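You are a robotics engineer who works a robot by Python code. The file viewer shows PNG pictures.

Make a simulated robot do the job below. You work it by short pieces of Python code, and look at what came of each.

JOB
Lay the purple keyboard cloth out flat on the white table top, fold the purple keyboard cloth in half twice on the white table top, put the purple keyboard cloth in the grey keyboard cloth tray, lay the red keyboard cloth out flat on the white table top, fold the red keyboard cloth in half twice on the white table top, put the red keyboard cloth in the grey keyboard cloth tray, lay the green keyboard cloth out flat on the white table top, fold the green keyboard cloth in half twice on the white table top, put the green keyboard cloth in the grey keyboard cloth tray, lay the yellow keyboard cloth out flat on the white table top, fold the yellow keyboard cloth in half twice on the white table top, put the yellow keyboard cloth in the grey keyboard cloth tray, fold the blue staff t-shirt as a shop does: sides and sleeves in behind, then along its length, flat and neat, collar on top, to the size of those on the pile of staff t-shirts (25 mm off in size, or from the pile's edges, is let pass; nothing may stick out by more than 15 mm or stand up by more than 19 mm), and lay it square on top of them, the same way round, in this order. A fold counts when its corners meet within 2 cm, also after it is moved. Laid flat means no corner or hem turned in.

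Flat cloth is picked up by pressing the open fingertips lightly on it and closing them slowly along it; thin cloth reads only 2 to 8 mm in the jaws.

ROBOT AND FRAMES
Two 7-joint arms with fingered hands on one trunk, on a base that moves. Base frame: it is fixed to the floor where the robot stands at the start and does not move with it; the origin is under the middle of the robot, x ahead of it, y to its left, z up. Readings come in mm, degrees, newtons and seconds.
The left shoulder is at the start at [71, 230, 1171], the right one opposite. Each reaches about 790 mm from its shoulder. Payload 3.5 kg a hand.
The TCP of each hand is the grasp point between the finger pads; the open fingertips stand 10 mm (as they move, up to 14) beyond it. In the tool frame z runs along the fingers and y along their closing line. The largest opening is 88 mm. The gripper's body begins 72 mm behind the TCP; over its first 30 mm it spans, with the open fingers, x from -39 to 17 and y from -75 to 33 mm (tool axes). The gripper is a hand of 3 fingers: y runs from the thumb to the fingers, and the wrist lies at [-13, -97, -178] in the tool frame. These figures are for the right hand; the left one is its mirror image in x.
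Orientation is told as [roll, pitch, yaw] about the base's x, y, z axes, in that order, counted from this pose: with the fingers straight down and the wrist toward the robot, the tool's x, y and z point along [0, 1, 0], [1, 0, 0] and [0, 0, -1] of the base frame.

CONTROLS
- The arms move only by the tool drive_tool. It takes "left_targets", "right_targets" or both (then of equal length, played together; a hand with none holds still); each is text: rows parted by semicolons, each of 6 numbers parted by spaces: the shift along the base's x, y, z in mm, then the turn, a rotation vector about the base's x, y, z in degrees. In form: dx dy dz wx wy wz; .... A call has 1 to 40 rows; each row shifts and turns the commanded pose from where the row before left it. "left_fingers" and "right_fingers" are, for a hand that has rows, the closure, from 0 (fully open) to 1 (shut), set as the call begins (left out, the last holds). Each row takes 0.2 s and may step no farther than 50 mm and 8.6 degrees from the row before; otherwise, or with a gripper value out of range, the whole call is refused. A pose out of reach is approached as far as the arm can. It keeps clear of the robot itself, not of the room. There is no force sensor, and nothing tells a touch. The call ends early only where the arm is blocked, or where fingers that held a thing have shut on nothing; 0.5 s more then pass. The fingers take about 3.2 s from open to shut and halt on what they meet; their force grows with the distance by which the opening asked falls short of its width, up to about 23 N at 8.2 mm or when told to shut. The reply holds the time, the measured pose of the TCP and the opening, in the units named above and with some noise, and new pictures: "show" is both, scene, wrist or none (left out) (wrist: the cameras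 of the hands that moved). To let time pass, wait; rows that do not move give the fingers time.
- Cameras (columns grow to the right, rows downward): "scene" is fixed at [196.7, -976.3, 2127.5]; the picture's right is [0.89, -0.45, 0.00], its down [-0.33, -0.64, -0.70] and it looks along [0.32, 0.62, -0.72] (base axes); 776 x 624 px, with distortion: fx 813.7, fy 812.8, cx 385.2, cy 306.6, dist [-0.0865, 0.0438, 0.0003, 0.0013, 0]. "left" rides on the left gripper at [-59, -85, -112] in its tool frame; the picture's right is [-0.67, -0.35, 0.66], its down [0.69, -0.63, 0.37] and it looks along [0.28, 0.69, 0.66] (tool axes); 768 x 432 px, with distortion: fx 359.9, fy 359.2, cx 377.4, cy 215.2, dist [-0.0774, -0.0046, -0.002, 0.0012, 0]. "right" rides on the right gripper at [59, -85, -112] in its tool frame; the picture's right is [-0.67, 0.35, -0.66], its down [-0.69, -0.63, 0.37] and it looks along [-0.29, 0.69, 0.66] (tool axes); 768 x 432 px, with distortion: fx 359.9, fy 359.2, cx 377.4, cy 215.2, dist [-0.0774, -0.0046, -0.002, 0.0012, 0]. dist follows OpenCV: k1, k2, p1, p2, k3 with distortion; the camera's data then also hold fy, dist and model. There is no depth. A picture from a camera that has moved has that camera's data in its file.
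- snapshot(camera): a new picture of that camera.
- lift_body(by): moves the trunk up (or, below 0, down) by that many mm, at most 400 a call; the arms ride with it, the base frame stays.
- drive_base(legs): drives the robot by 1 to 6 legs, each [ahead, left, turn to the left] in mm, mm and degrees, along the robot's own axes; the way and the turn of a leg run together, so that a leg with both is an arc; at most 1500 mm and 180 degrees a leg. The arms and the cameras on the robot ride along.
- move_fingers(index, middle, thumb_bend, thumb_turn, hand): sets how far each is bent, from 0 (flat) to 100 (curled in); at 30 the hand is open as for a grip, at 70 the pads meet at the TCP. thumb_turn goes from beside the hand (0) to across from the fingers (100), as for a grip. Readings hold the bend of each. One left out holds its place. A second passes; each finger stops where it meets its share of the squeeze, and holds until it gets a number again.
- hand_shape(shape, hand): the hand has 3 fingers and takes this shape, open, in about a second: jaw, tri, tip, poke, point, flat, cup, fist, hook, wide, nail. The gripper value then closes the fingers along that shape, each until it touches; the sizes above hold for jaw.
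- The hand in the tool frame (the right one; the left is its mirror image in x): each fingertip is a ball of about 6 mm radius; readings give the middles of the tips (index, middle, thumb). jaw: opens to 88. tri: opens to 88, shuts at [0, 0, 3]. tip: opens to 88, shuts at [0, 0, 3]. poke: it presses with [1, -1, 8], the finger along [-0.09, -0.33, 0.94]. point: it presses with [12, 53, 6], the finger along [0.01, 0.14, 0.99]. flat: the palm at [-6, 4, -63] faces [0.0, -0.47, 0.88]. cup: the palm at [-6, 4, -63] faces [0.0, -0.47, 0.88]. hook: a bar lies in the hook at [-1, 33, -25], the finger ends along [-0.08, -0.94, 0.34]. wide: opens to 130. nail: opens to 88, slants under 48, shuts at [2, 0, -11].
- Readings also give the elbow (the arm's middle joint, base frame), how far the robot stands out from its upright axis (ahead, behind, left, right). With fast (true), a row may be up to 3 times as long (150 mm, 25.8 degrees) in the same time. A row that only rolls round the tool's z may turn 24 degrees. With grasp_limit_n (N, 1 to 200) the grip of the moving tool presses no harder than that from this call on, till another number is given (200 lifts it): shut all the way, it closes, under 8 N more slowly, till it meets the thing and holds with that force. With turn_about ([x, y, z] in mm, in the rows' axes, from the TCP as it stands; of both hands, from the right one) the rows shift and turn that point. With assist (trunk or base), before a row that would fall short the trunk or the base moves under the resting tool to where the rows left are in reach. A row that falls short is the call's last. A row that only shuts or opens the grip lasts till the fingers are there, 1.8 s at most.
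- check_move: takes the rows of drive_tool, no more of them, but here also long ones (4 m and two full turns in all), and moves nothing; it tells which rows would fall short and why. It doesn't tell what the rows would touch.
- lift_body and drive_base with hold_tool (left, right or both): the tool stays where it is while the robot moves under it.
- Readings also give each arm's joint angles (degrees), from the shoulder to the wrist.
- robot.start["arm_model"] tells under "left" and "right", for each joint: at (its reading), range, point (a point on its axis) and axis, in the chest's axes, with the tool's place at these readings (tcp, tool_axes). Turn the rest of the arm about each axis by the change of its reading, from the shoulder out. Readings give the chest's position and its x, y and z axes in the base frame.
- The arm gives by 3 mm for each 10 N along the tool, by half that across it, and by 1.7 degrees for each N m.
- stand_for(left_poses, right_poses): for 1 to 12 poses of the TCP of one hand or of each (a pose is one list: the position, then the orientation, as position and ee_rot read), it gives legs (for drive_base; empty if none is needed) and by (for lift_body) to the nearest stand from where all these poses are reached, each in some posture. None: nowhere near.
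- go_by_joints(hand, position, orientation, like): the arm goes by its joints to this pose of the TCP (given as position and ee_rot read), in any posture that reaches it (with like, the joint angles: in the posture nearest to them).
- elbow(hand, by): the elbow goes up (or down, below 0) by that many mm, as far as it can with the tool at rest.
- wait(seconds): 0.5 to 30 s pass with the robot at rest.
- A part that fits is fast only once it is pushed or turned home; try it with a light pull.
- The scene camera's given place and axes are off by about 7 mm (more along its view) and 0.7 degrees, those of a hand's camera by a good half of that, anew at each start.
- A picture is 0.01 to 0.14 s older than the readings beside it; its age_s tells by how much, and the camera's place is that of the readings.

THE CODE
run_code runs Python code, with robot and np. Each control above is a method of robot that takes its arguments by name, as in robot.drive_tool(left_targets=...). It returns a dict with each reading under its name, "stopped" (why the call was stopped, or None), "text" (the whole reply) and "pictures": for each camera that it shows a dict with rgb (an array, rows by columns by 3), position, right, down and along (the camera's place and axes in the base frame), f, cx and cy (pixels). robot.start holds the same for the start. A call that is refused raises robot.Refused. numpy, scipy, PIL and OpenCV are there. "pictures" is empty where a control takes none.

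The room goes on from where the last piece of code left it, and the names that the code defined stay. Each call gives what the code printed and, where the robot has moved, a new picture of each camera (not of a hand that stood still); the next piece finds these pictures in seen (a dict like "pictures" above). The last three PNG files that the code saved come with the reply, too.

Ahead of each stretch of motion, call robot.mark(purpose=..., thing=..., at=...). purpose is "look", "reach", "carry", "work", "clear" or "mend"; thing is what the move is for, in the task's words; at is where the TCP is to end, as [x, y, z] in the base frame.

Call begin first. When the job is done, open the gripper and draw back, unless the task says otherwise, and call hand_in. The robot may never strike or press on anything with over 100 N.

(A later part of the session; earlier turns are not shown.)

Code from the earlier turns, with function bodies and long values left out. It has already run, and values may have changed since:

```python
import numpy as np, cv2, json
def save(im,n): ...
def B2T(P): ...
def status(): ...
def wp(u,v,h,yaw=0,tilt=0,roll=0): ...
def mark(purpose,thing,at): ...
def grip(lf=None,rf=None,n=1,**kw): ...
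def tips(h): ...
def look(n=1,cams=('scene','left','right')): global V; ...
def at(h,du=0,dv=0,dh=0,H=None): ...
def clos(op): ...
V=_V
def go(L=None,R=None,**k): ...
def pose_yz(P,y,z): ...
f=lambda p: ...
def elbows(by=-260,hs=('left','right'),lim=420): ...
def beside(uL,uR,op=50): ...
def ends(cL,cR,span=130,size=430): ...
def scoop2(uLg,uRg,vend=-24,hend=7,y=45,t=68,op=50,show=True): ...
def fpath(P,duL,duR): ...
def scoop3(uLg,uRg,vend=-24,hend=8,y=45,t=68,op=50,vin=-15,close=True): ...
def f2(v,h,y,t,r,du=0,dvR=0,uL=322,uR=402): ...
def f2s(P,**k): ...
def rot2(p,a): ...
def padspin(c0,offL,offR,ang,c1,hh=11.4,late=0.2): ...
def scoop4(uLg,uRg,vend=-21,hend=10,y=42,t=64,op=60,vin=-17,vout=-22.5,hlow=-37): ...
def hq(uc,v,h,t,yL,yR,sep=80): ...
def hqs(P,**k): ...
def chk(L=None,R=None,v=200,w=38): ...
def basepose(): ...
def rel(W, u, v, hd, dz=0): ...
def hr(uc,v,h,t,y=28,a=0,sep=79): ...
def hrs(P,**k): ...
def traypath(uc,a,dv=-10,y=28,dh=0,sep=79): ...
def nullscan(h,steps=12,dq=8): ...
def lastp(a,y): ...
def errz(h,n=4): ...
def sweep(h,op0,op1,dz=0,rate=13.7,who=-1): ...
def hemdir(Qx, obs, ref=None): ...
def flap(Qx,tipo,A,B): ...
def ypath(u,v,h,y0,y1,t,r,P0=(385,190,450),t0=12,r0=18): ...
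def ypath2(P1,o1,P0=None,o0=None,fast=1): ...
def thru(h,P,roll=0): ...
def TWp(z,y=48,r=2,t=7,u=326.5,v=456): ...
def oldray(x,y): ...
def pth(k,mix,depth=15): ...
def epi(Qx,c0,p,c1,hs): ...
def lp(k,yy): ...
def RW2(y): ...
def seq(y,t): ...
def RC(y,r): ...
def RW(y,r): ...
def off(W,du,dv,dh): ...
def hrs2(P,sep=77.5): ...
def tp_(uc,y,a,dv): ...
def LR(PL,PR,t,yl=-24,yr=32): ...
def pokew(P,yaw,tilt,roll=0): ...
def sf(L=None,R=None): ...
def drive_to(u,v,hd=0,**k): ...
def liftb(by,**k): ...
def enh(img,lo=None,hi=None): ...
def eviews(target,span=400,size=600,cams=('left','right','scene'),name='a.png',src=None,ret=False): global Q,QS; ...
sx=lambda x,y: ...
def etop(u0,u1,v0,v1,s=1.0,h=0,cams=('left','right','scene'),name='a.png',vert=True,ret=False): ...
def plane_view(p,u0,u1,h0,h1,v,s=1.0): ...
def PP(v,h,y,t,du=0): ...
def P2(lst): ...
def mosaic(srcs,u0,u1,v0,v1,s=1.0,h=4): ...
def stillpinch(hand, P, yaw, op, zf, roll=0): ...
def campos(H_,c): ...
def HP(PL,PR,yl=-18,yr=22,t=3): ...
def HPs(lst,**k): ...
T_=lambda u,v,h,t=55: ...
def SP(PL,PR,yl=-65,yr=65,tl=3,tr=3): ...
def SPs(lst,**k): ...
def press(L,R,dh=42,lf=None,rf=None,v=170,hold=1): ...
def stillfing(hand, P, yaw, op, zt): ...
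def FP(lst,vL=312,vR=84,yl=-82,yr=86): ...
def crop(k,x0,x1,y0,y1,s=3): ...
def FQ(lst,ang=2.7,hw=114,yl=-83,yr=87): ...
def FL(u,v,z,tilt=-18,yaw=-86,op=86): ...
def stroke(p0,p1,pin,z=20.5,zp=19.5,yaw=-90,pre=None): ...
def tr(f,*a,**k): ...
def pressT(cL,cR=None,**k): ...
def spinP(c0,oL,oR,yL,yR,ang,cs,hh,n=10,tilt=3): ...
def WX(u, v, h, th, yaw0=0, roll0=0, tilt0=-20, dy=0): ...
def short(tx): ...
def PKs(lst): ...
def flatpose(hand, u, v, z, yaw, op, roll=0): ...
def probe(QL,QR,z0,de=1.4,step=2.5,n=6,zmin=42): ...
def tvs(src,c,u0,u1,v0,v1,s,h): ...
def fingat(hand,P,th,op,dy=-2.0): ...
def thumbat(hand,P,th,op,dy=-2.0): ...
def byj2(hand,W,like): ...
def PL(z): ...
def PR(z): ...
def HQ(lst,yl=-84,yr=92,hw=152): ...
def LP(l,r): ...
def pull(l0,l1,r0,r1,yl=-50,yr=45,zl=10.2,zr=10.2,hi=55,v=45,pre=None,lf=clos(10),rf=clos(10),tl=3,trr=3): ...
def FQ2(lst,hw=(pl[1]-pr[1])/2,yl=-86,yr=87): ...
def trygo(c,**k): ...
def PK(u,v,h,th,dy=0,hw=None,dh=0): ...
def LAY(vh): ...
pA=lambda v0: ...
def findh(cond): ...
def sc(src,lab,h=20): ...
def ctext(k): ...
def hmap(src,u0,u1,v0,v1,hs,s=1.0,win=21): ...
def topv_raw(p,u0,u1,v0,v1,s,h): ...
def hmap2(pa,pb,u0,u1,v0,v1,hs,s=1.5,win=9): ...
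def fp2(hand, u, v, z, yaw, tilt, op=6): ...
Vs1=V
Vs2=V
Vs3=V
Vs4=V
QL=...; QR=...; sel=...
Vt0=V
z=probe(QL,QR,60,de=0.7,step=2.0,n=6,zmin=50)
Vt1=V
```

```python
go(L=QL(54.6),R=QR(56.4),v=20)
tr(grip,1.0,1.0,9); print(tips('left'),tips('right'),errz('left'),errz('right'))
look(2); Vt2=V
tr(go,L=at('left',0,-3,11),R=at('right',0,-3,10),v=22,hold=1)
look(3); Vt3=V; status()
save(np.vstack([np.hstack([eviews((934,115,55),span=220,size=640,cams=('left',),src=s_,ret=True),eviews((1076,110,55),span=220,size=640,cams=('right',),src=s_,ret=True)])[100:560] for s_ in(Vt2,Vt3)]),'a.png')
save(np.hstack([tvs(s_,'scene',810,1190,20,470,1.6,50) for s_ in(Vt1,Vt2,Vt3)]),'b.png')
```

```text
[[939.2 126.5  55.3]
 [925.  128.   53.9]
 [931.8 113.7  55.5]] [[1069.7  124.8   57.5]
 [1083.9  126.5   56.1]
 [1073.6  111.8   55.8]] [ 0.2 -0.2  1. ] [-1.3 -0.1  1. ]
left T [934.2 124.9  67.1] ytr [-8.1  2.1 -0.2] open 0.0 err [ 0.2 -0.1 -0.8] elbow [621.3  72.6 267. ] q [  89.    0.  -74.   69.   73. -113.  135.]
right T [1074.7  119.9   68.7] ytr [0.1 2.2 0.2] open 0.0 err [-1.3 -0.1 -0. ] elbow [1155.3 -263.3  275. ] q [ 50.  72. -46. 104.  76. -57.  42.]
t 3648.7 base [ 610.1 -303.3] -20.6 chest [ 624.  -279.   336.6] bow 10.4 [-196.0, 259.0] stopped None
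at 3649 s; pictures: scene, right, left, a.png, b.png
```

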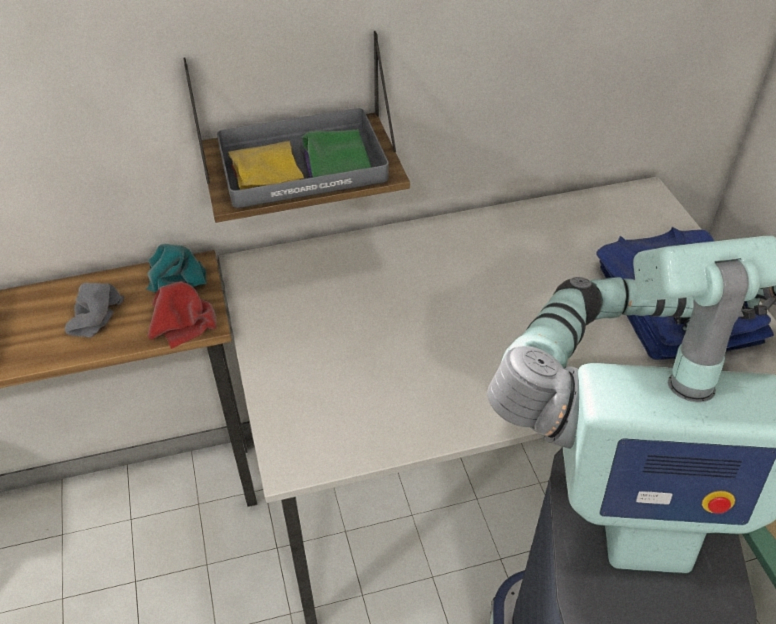

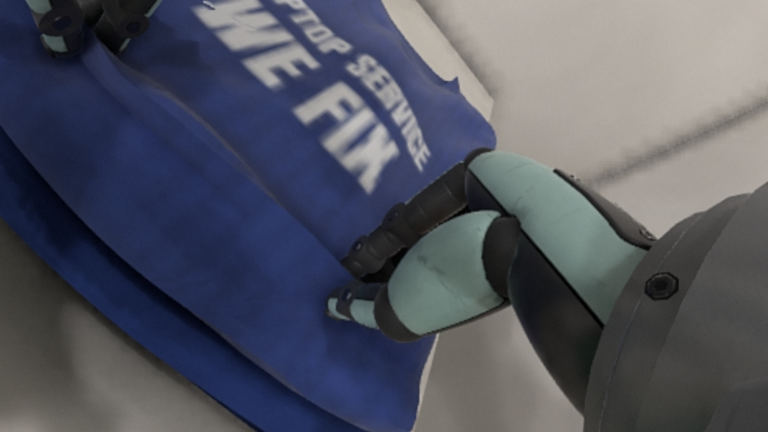

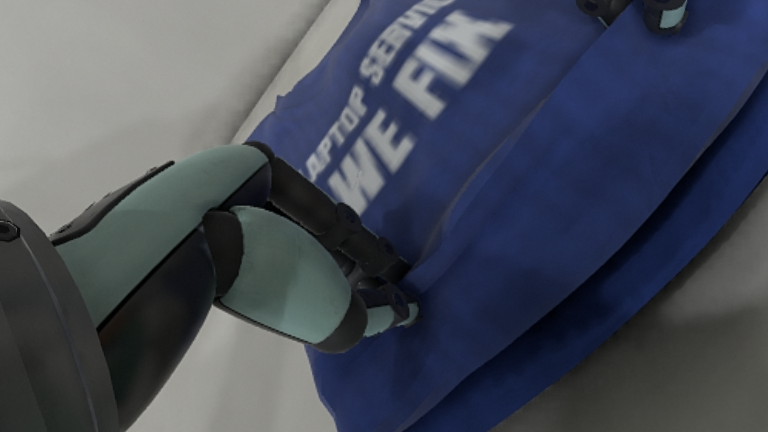

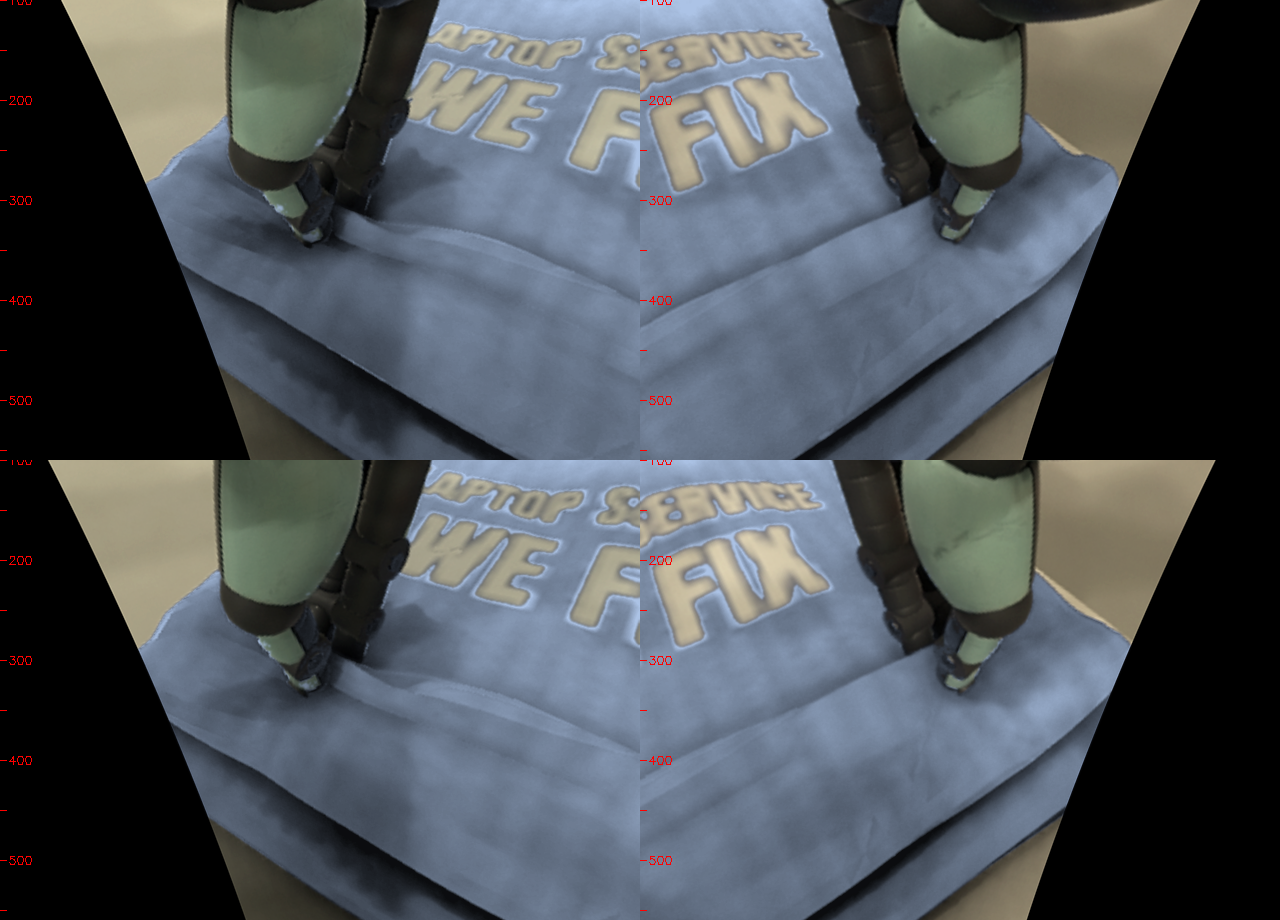

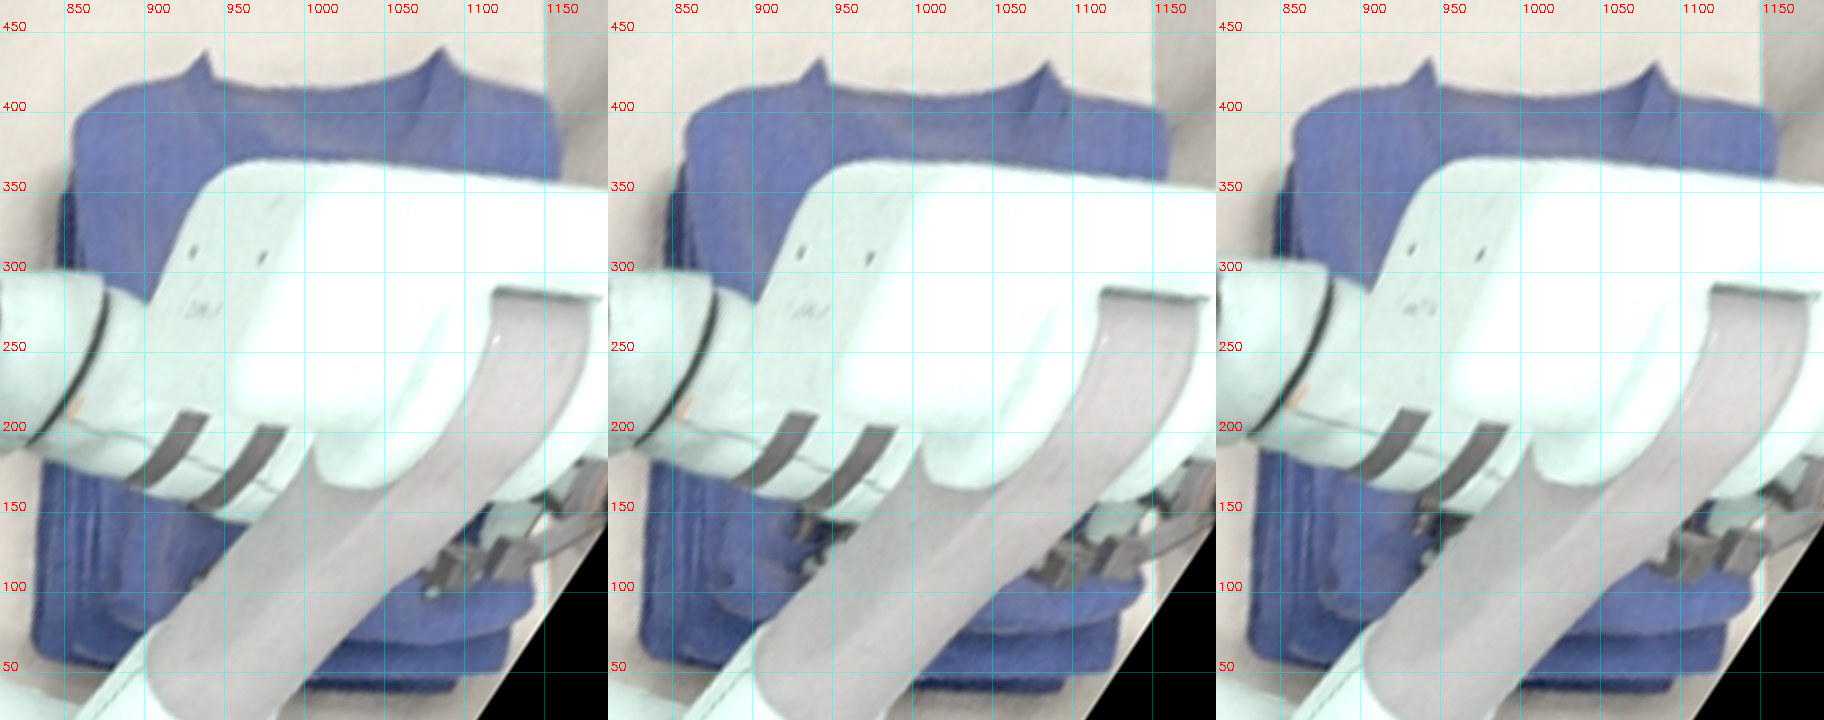

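```python
tr(go,L=at('left',0,-17,-1),R=at('right',0,-12,-1),v=15,hold=1)
look(4); Vt4=V; status()
save(np.hstack([eviews((934,105,55),span=220,size=640,cams=('left',),ret=True),eviews((1076,100,55),span=220,size=640,cams=('right',),ret=True)])[100:560],'a.png')
save(np.hstack([tvs(s_,'scene',810,1190,20,470,1.6,50) for s_ in(Vt1,Vt3,Vt4)]),'b.png')
```

```text
left T [934.2 107.9  66. ] ytr [-8.1  2.1 -0.2] open 0.0 err [ 0.2 -0.1 -0.9] elbow [624.1  69.1 264. ] q [  89.   -1.  -74.   71.   74. -116.  138.]
right T [1075.   107.5   67.3] ytr [0.1 2.2 0.2] open 0.0 err [-1.  -0.5 -0.4] elbow [1157.7 -275.1  279. ] q [ 48.  74. -45. 107.  76. -56.  42.]
t 3651.3 base [ 610.  -303.4] -20.6 chest [ 624.  -279.1  336.6] bow 10.4 [-196.0, 259.0] stopped None
at 3652 s; pictures: scene, right, left, a.png, b.png
```

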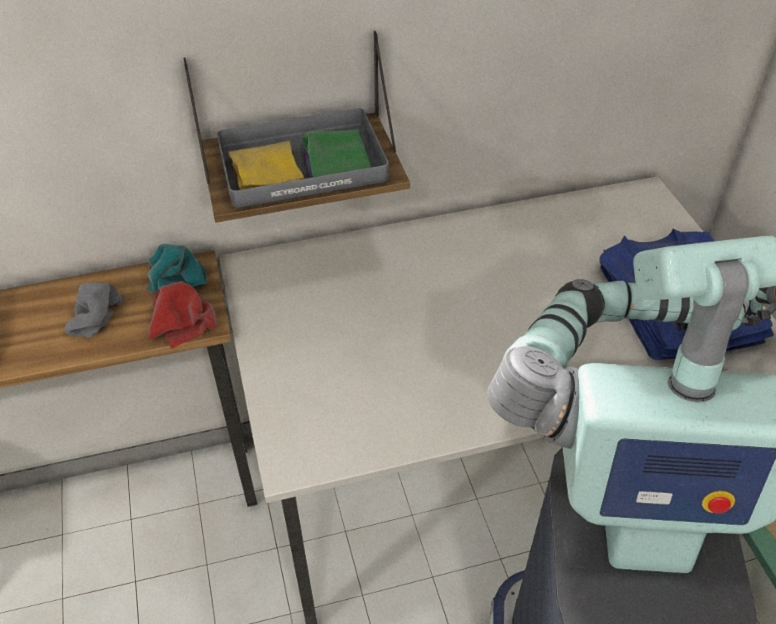

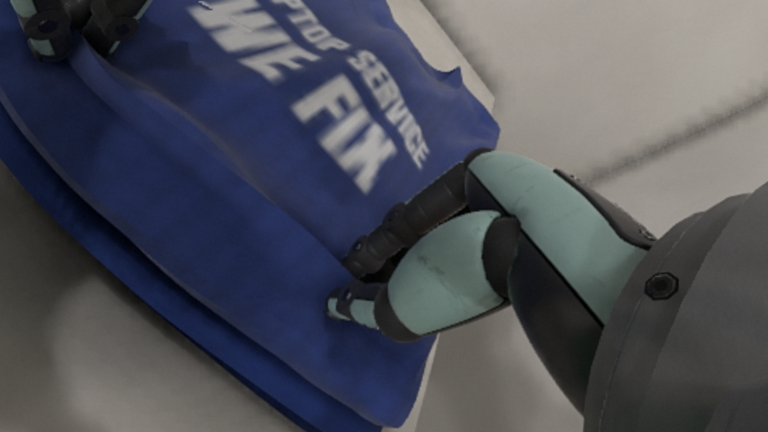

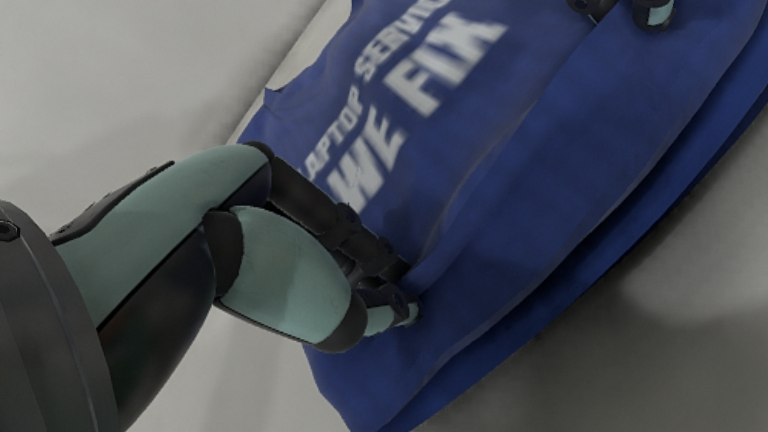

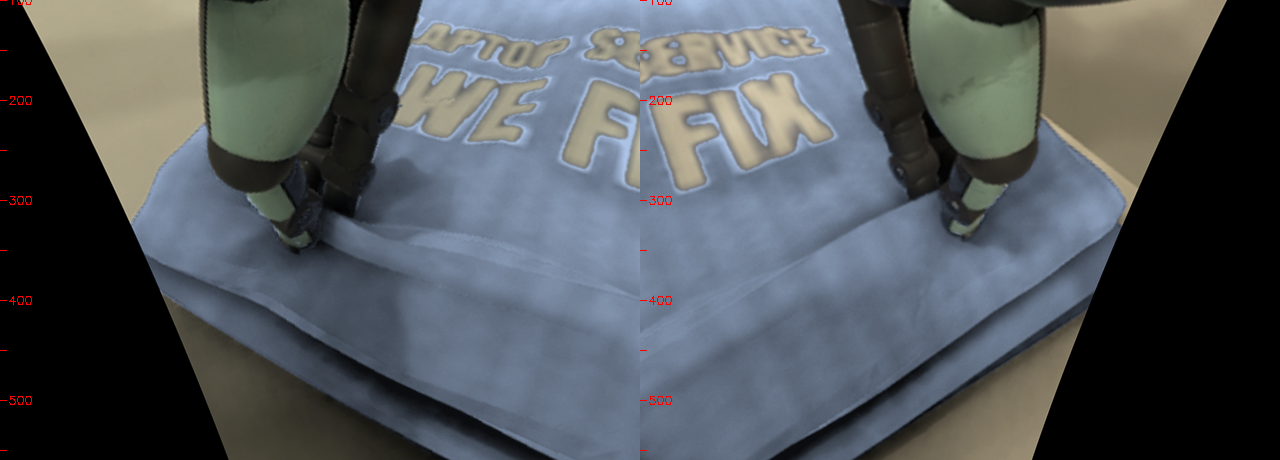

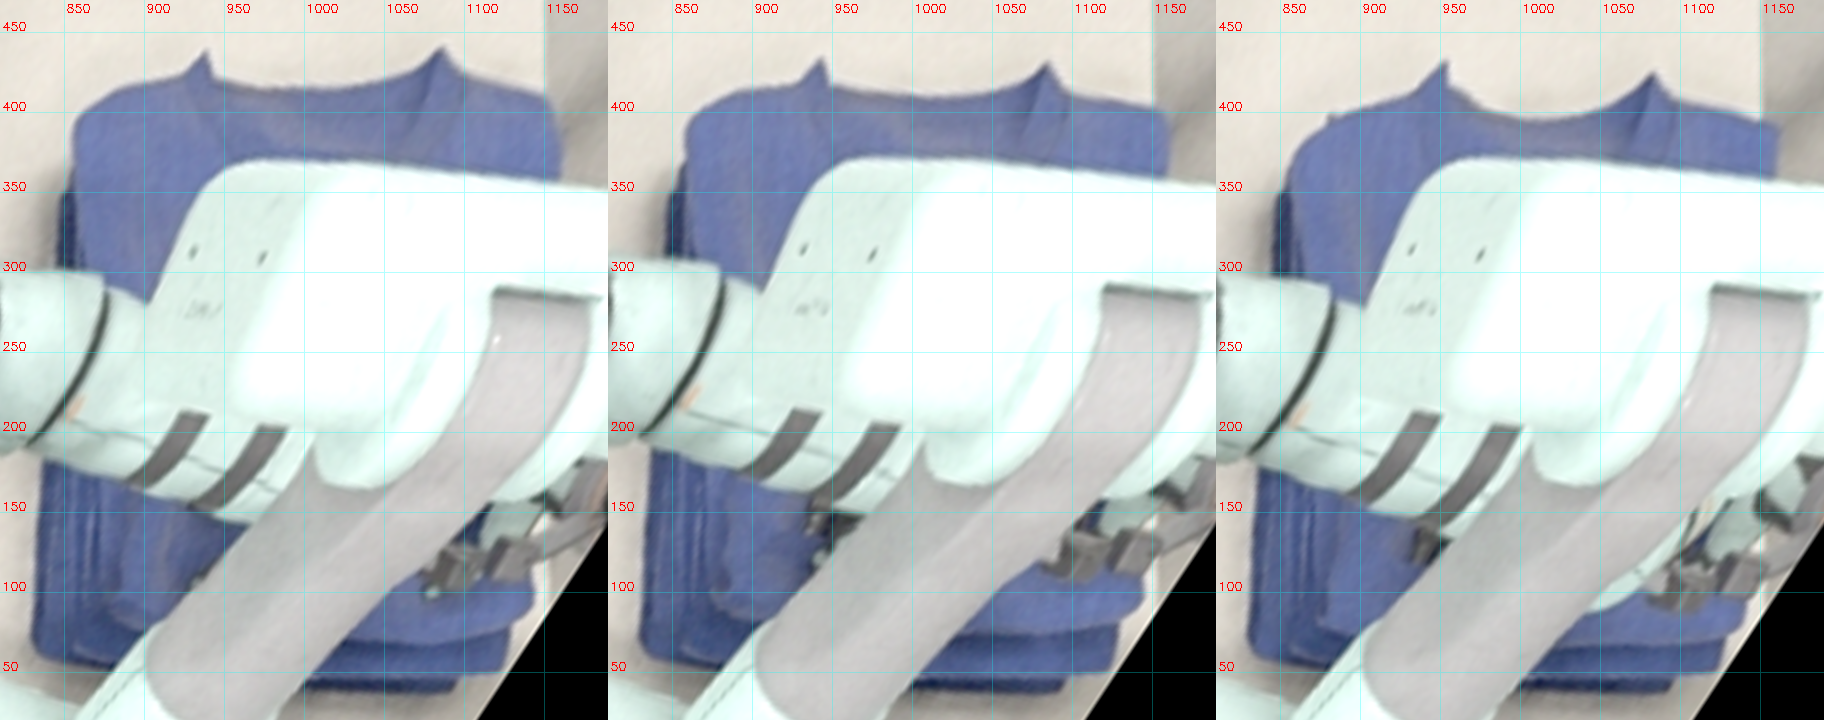

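```python
mark('clear','blue staff t-shirt',(1130,140,170))
tr(go,L=at('left',0,2,-7),R=at('right',0,1,-5.5),v=20)
print(tips('left')[:,2],tips('right')[:,2],errz('left'),errz('right'))
tr(go,L=at('left',0,-11,0),R=at('right',0,-12,0),lf=clos(28),rf=clos(28),v=11,ease=False,hold=2)
look(3); Vt5=V; status(); print(tips('left'),tips('right'))
save(np.hstack([eviews((934,95,55),span=220,size=640,cams=('left',),ret=True),eviews((1076,90,55),span=220,size=640,cams=('right',),ret=True)])[60:560],'a.png')
save(np.hstack([tvs(s_,'scene',810,1190,20,470,1.6,50) for s_ in(Vt1,Vt4,Vt5)]),'b.png')
```

```text
[56.8 55.4 55.3] [60.1 57.7 58.4] [ 0.5 -0.6 -0.5] [-0.8 -0.9  0.1]
left T [934.4  98.6  59.2] ytr [-8.1  2.1 -0.2] open 16.5 err [ 0.4 -0.4 -0.7] elbow [625.9  65.4 259. ] q [  88.   -2.  -75.   71.   73. -116.  140.]
right T [1075.8   96.    62.1] ytr [0.1 2.2 0.2] open 18.5 err [-0.2 -1.  -0.1] elbow [1159.8 -284.9  281. ] q [ 46.  76. -45. 109.  75. -55.  43.]
t 3655.3 base [ 610.  -303.4] -20.6 chest [ 623.9 -279.5  336.7] bow 10.4 [-196.0, 259.0] stopped None
[[941.6 113.4  57.2]
 [927.  113.2  57.6]
 [934.1  92.5  58.7]] [[1070.   110.7   59.5]
 [1085.1  110.6   60.4]
 [1074.7   86.4   61.1]]
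at 3656 s; pictures: scene, right, left, a.png, b.png
```

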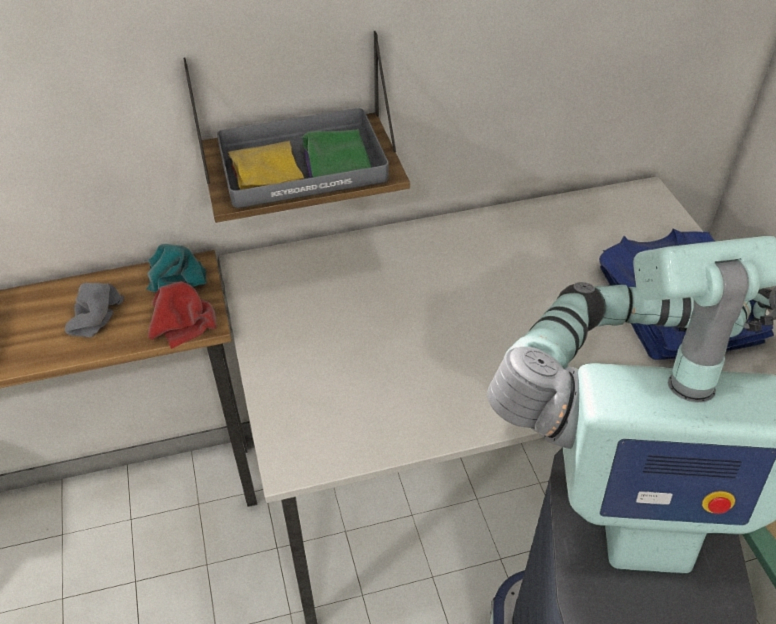

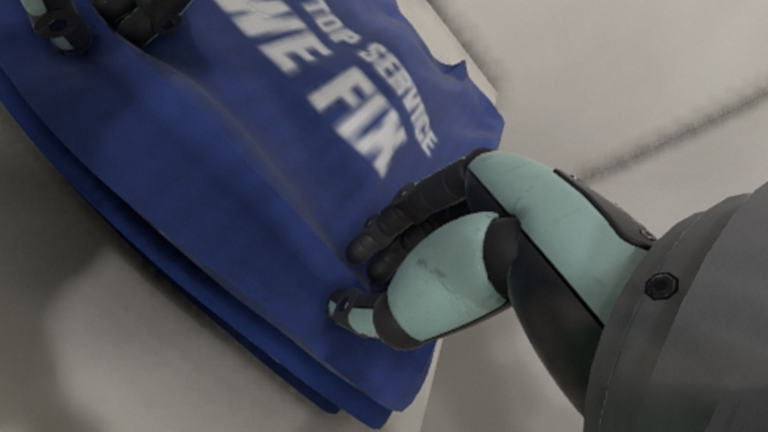

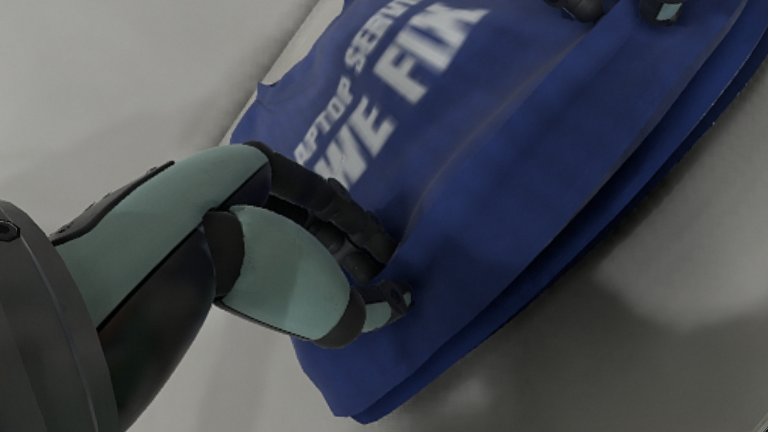

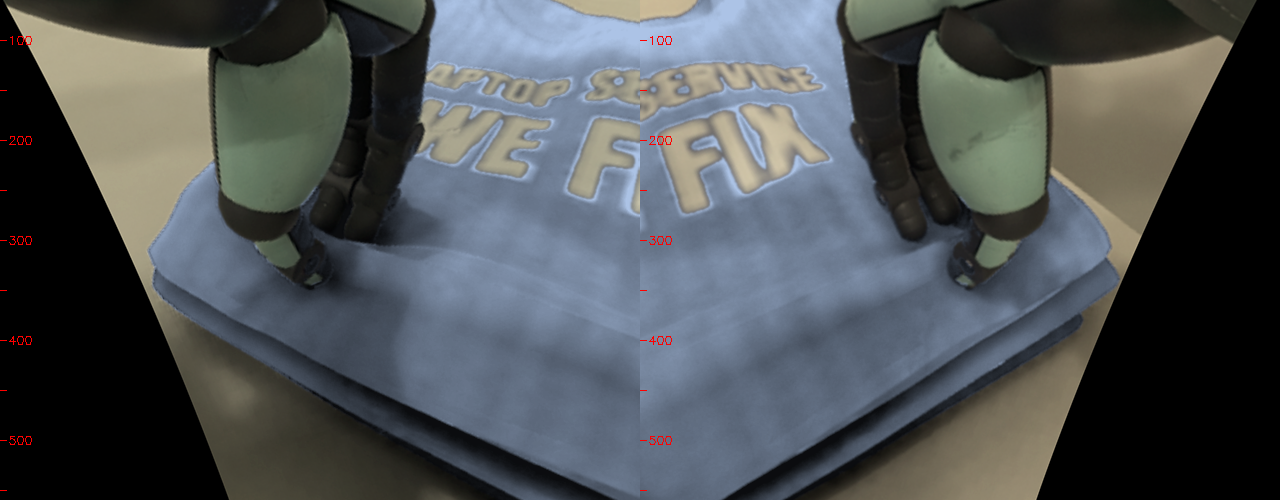

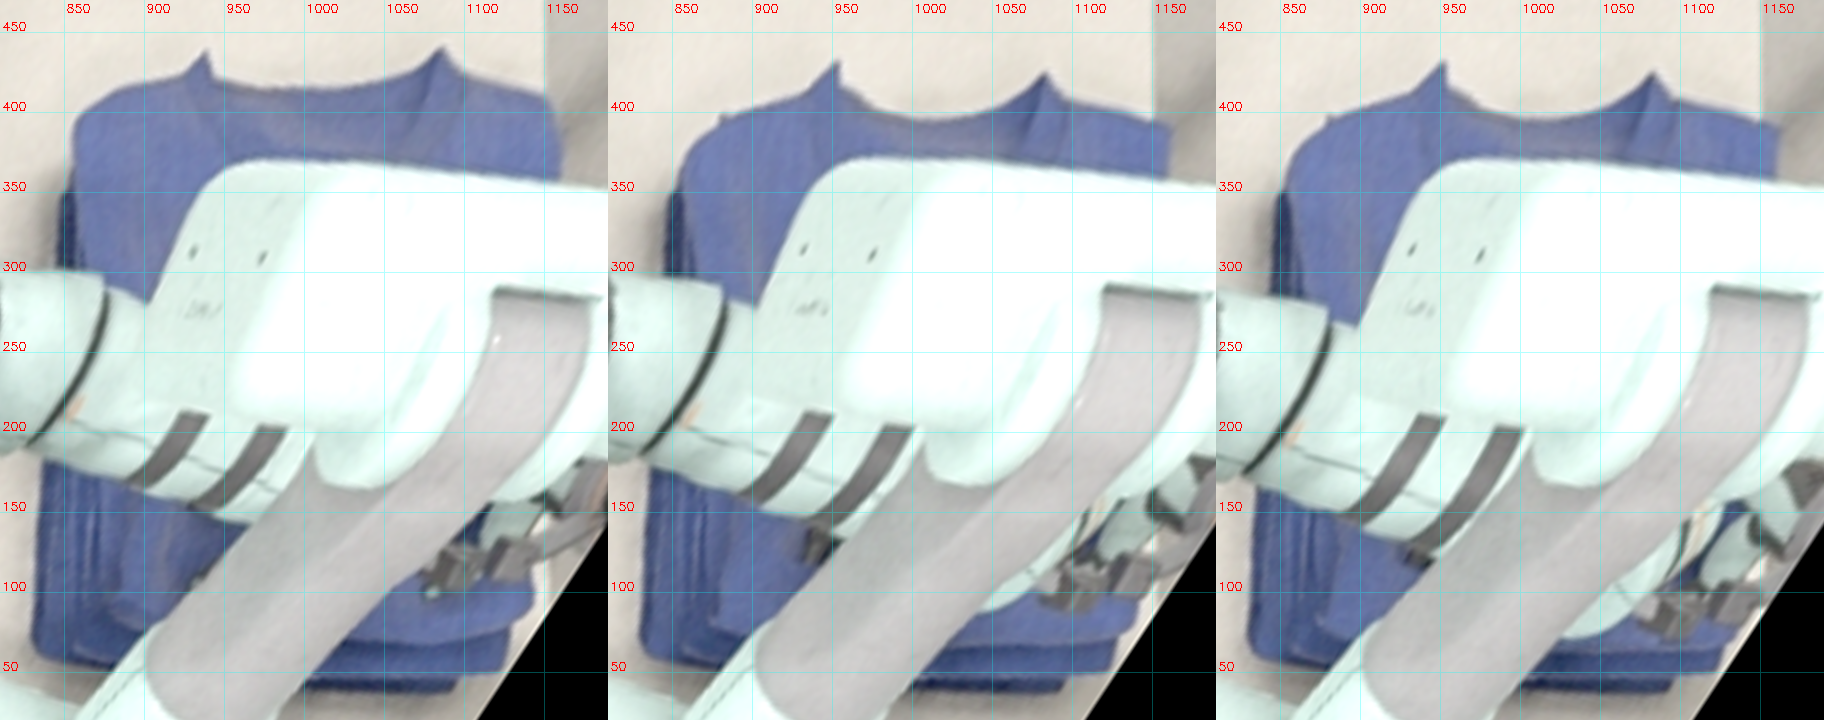

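```python
tr(go,L=at('left',0,-5,-1),R=at('right',0,-5,-2),lf=clos(42),rf=clos(42),v=8,ease=False,hold=3)
print(tips('left'),tips('right'),errz('left'),errz('right'))
look(2); Vt6=V
tr(trygo,[([at('left',0,0,35),wp(870,150,175,y,6,0)],[at('right',0,0,35),wp(1140,150,175,yr,6,0)]) for y,yr in((-45,30),(-50,20),(-35,10))],v=[60,130],hold=1)
status(); look(4); Vt7=V
for c in('left','right'): print(B2T(V[c]['position']).round(0))
save(np.hstack([eviews((934,90,55),span=220,size=640,cams=('left',),src=Vt6,ret=True),eviews((1076,85,55),span=220,size=640,cams=('right',),src=Vt6,ret=True)])[60:560],'a.png')
save(np.hstack([tvs(V,c,820,1190,30,470,2.0,58) for c in('left','right')]),'b.png')
save(np.hstack([tvs(s_,'scene',810,1190,20,470,1.6,50) for s_ in(Vt1,Vt6,Vt7)]),'c.png')
```

```text
[[943.2 120.2  56.6]
 [929.8 125.2  56.5]
 [930.1  66.2  54.6]] [[1071.2  119.1   58.1]
 [1085.   117.7   58.4]
 [1075.4   63.1   56.2]] [ 0.2  0.1 -0.4] [-0.7 -0.7 -0.4]
left T [869.2 150.2 173.9] ytr [-45.    6.    0.1] open 42.8 err [-0.8  0.2 -1.1] elbow [500.  149.4 315. ] q [ 90.  29. -66. 102.  73. -94.  96.]
right T [1139.   149.7  174.2] ytr [30.1  6.1 -0. ] open 42.4 err [-1.  -0.3 -0.8] elbow [1151.8 -227.3  305. ] q [ 62.  70. -37.  76. 127. -75. -18.]
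t 3659.9 base [ 610.  -303.4] -20.6 chest [ 623.5 -278.7  337. ] bow 10.4 [-196.0, 259.0] stopped None
[842.  36. 279.]
[1137.   36.  279.]
at 3660 s; pictures: scene, right, left, a.png, b.png, c.png
```

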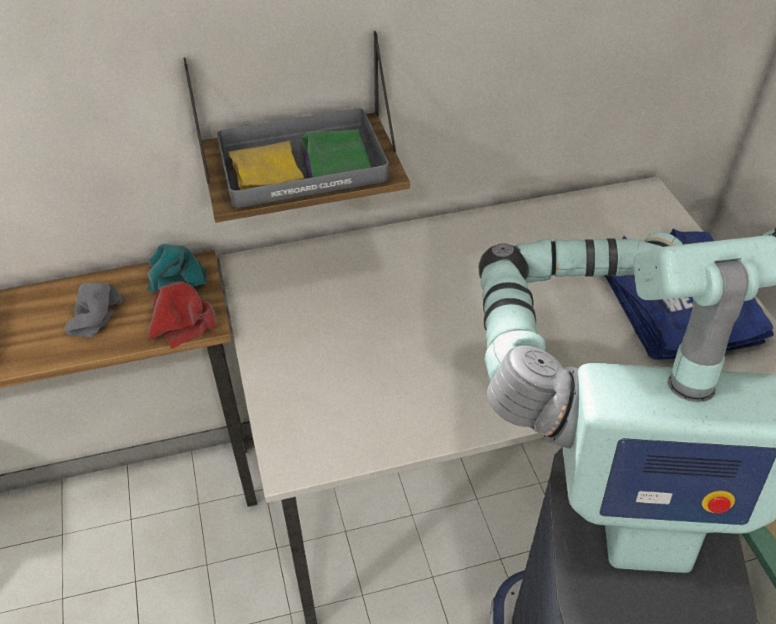

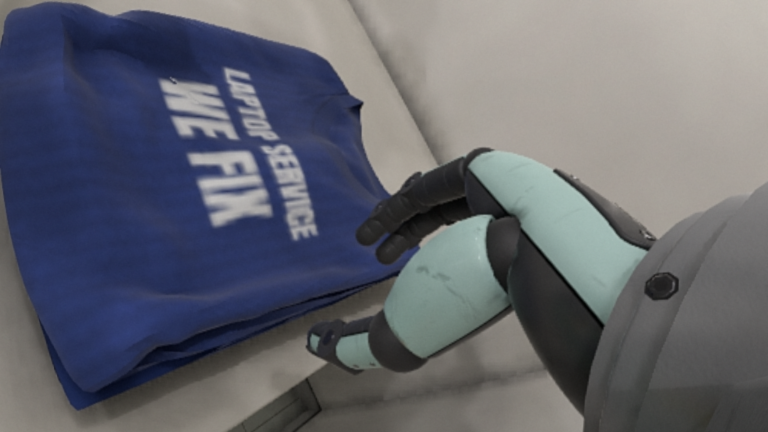

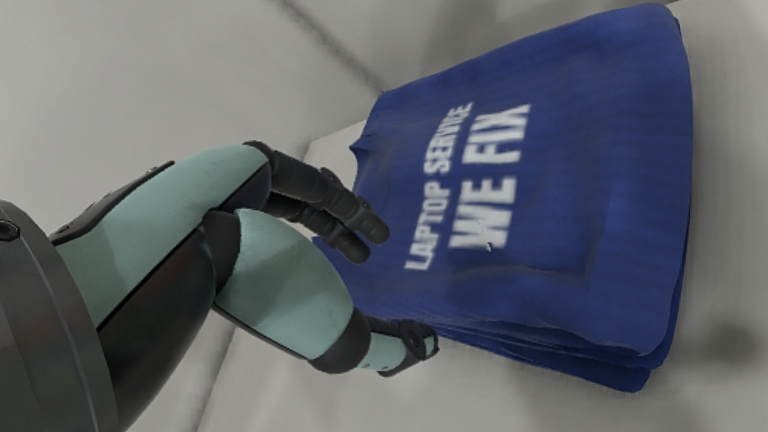

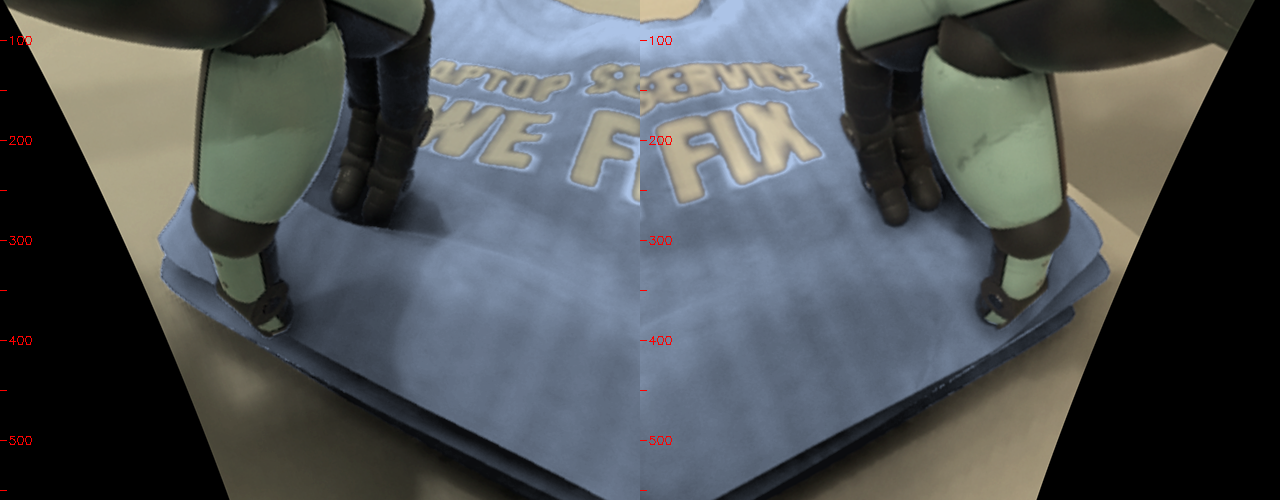

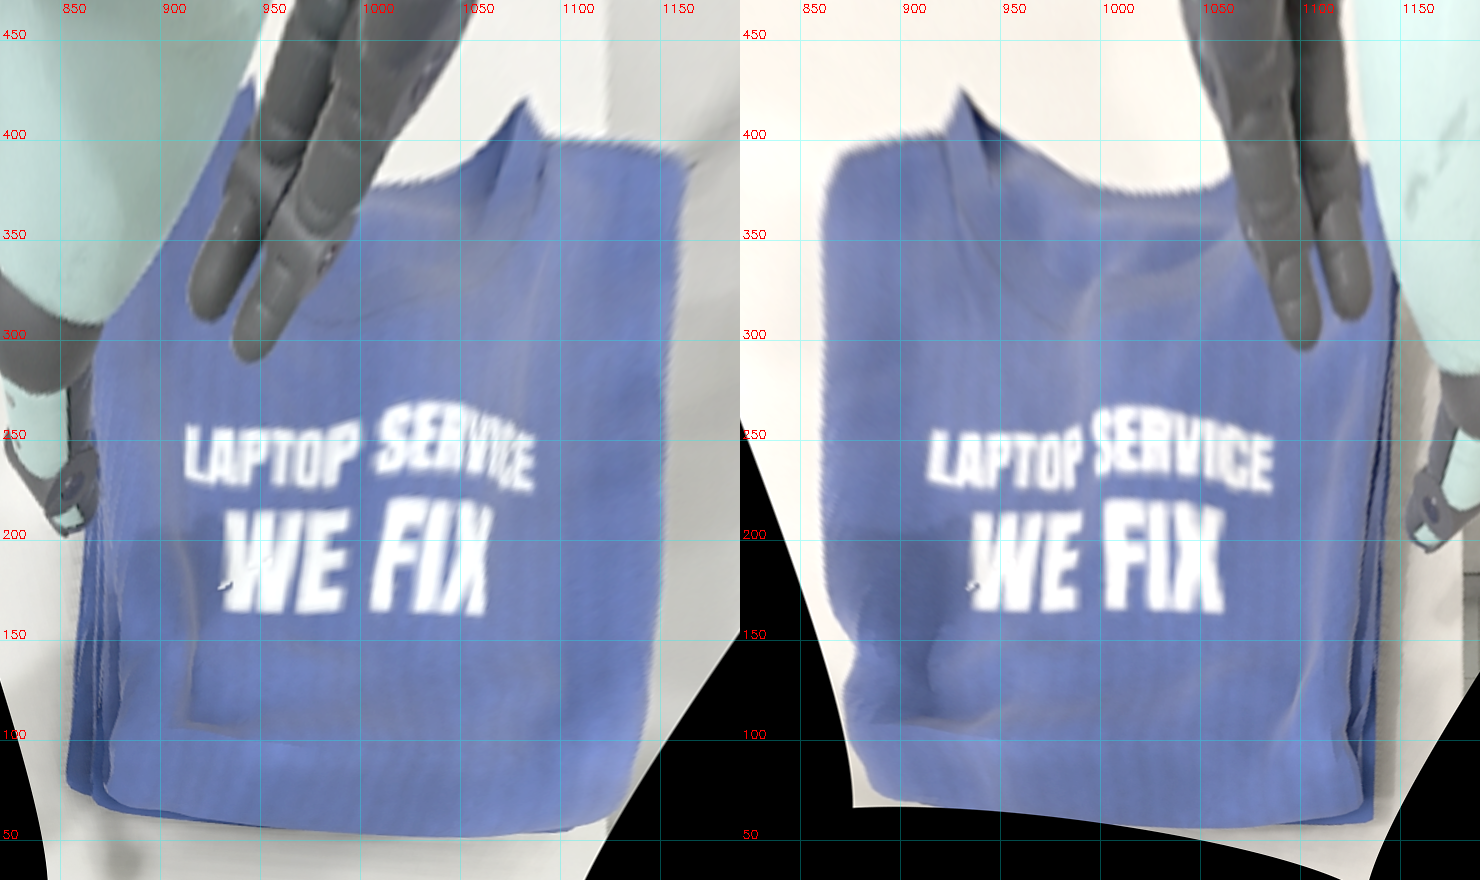

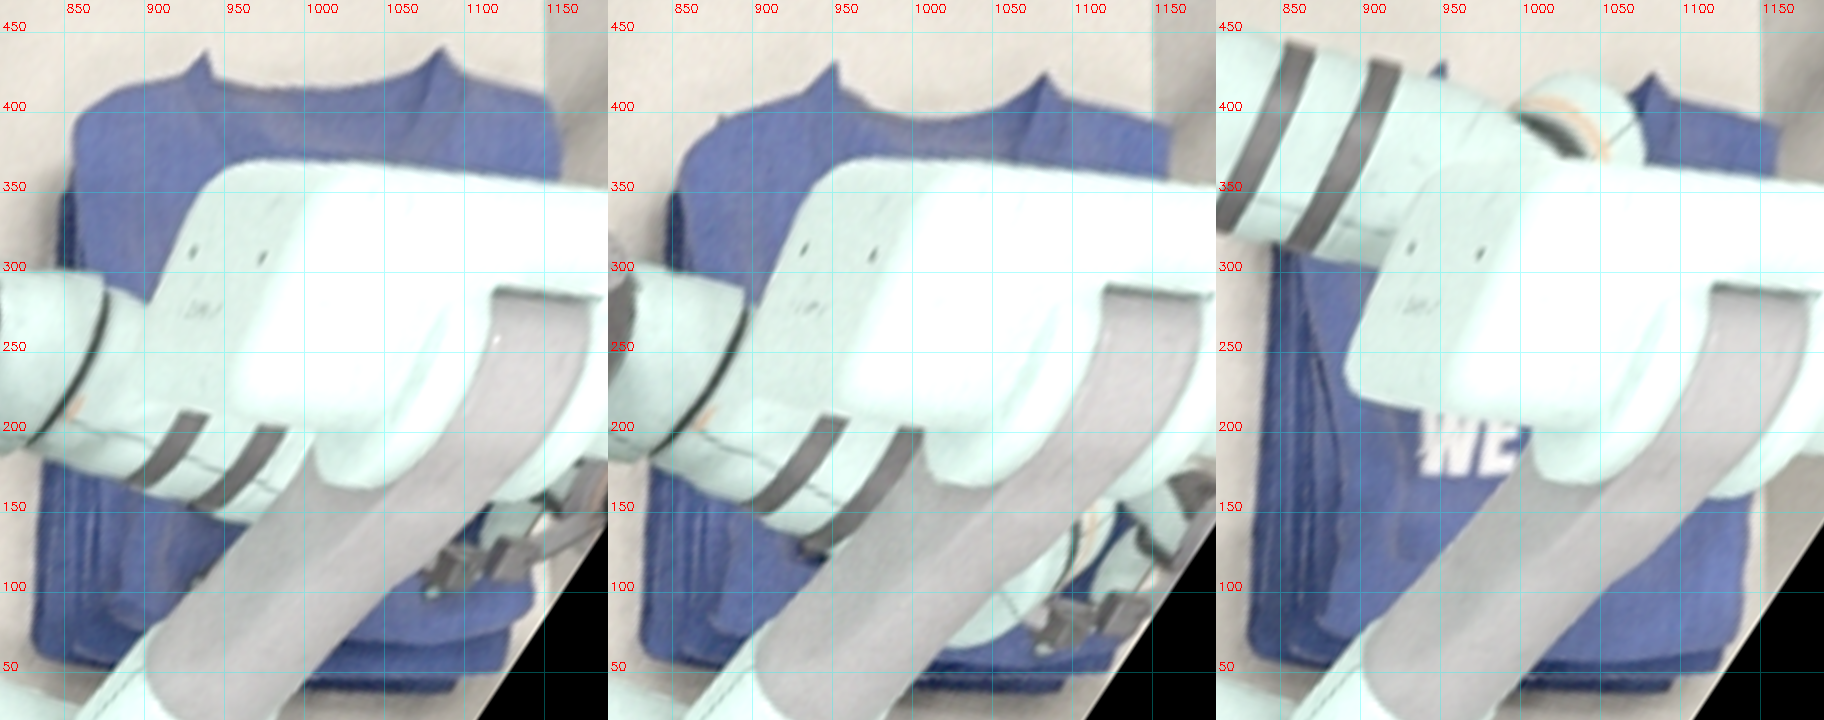

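```python
Hm,Cm=hmap2(V['left'],V['right'],880,1120,140,300,np.arange(48,80,0.5))
print(list(range(910,1100,15)))
for v in range(265,155,-15): print(v,' '.join(('%4.0f'%Hm[int((300-v)*1.5),int((u-880)*1.5)] if Cm[int((300-v)*1.5),int((u-880)*1.5)]>0.75 else '   .') for u in range(910,1100,15)))
def hp(im):
    g=im.astype(np.float32).mean(2); g=np.minimum(g,np.percentile(g,60)*1.5)
    return g
def cl(src,c,h):
    im=topv_raw(src[c],840,1170,40,440,2.2,h).astype(np.float32)[...,2]; m=np.median(im[200:700,150:600])
    return np.clip((im-m)*5+128,0,255).astype(np.uint8)
a=np.hstack([cl(V,'left',62),cl(V,'right',62)]); save(np.dstack([a]*3),'a.png')
save(np.hstack([eviews((900,150,60),span=240,size=800,cams=('right',),ret=True),eviews((1100,170,60),span=280,size=800,cams=('left',),ret=True)]),'b.png')
```

```text
[910, 925, 940, 955, 970, 985, 1000, 1015, 1030, 1045, 1060, 1075, 1090]
265   56   55   56   67   66    .   68   71   73   74   70   66   60
250   56   55   56   56   58    .    .    .   72   74   68    .   58
235   56   56   56   56   57    .    .    .   70   70    .   60   58
220   56   56   56   56   58   59   64   66   66   68   62   60   58
205   56   56   56   56   58   59   64   65   65   66   62   62   60
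190   56   56   56   57   58   59   62   62   64   64   62   62   62
175   56   55   56   56   57   59   60   60   62   62   60   60    .
160    .   55   55   56   56   59   60   60   60   60   60   59    .
at 3660 s; pictures: a.png, b.png
```

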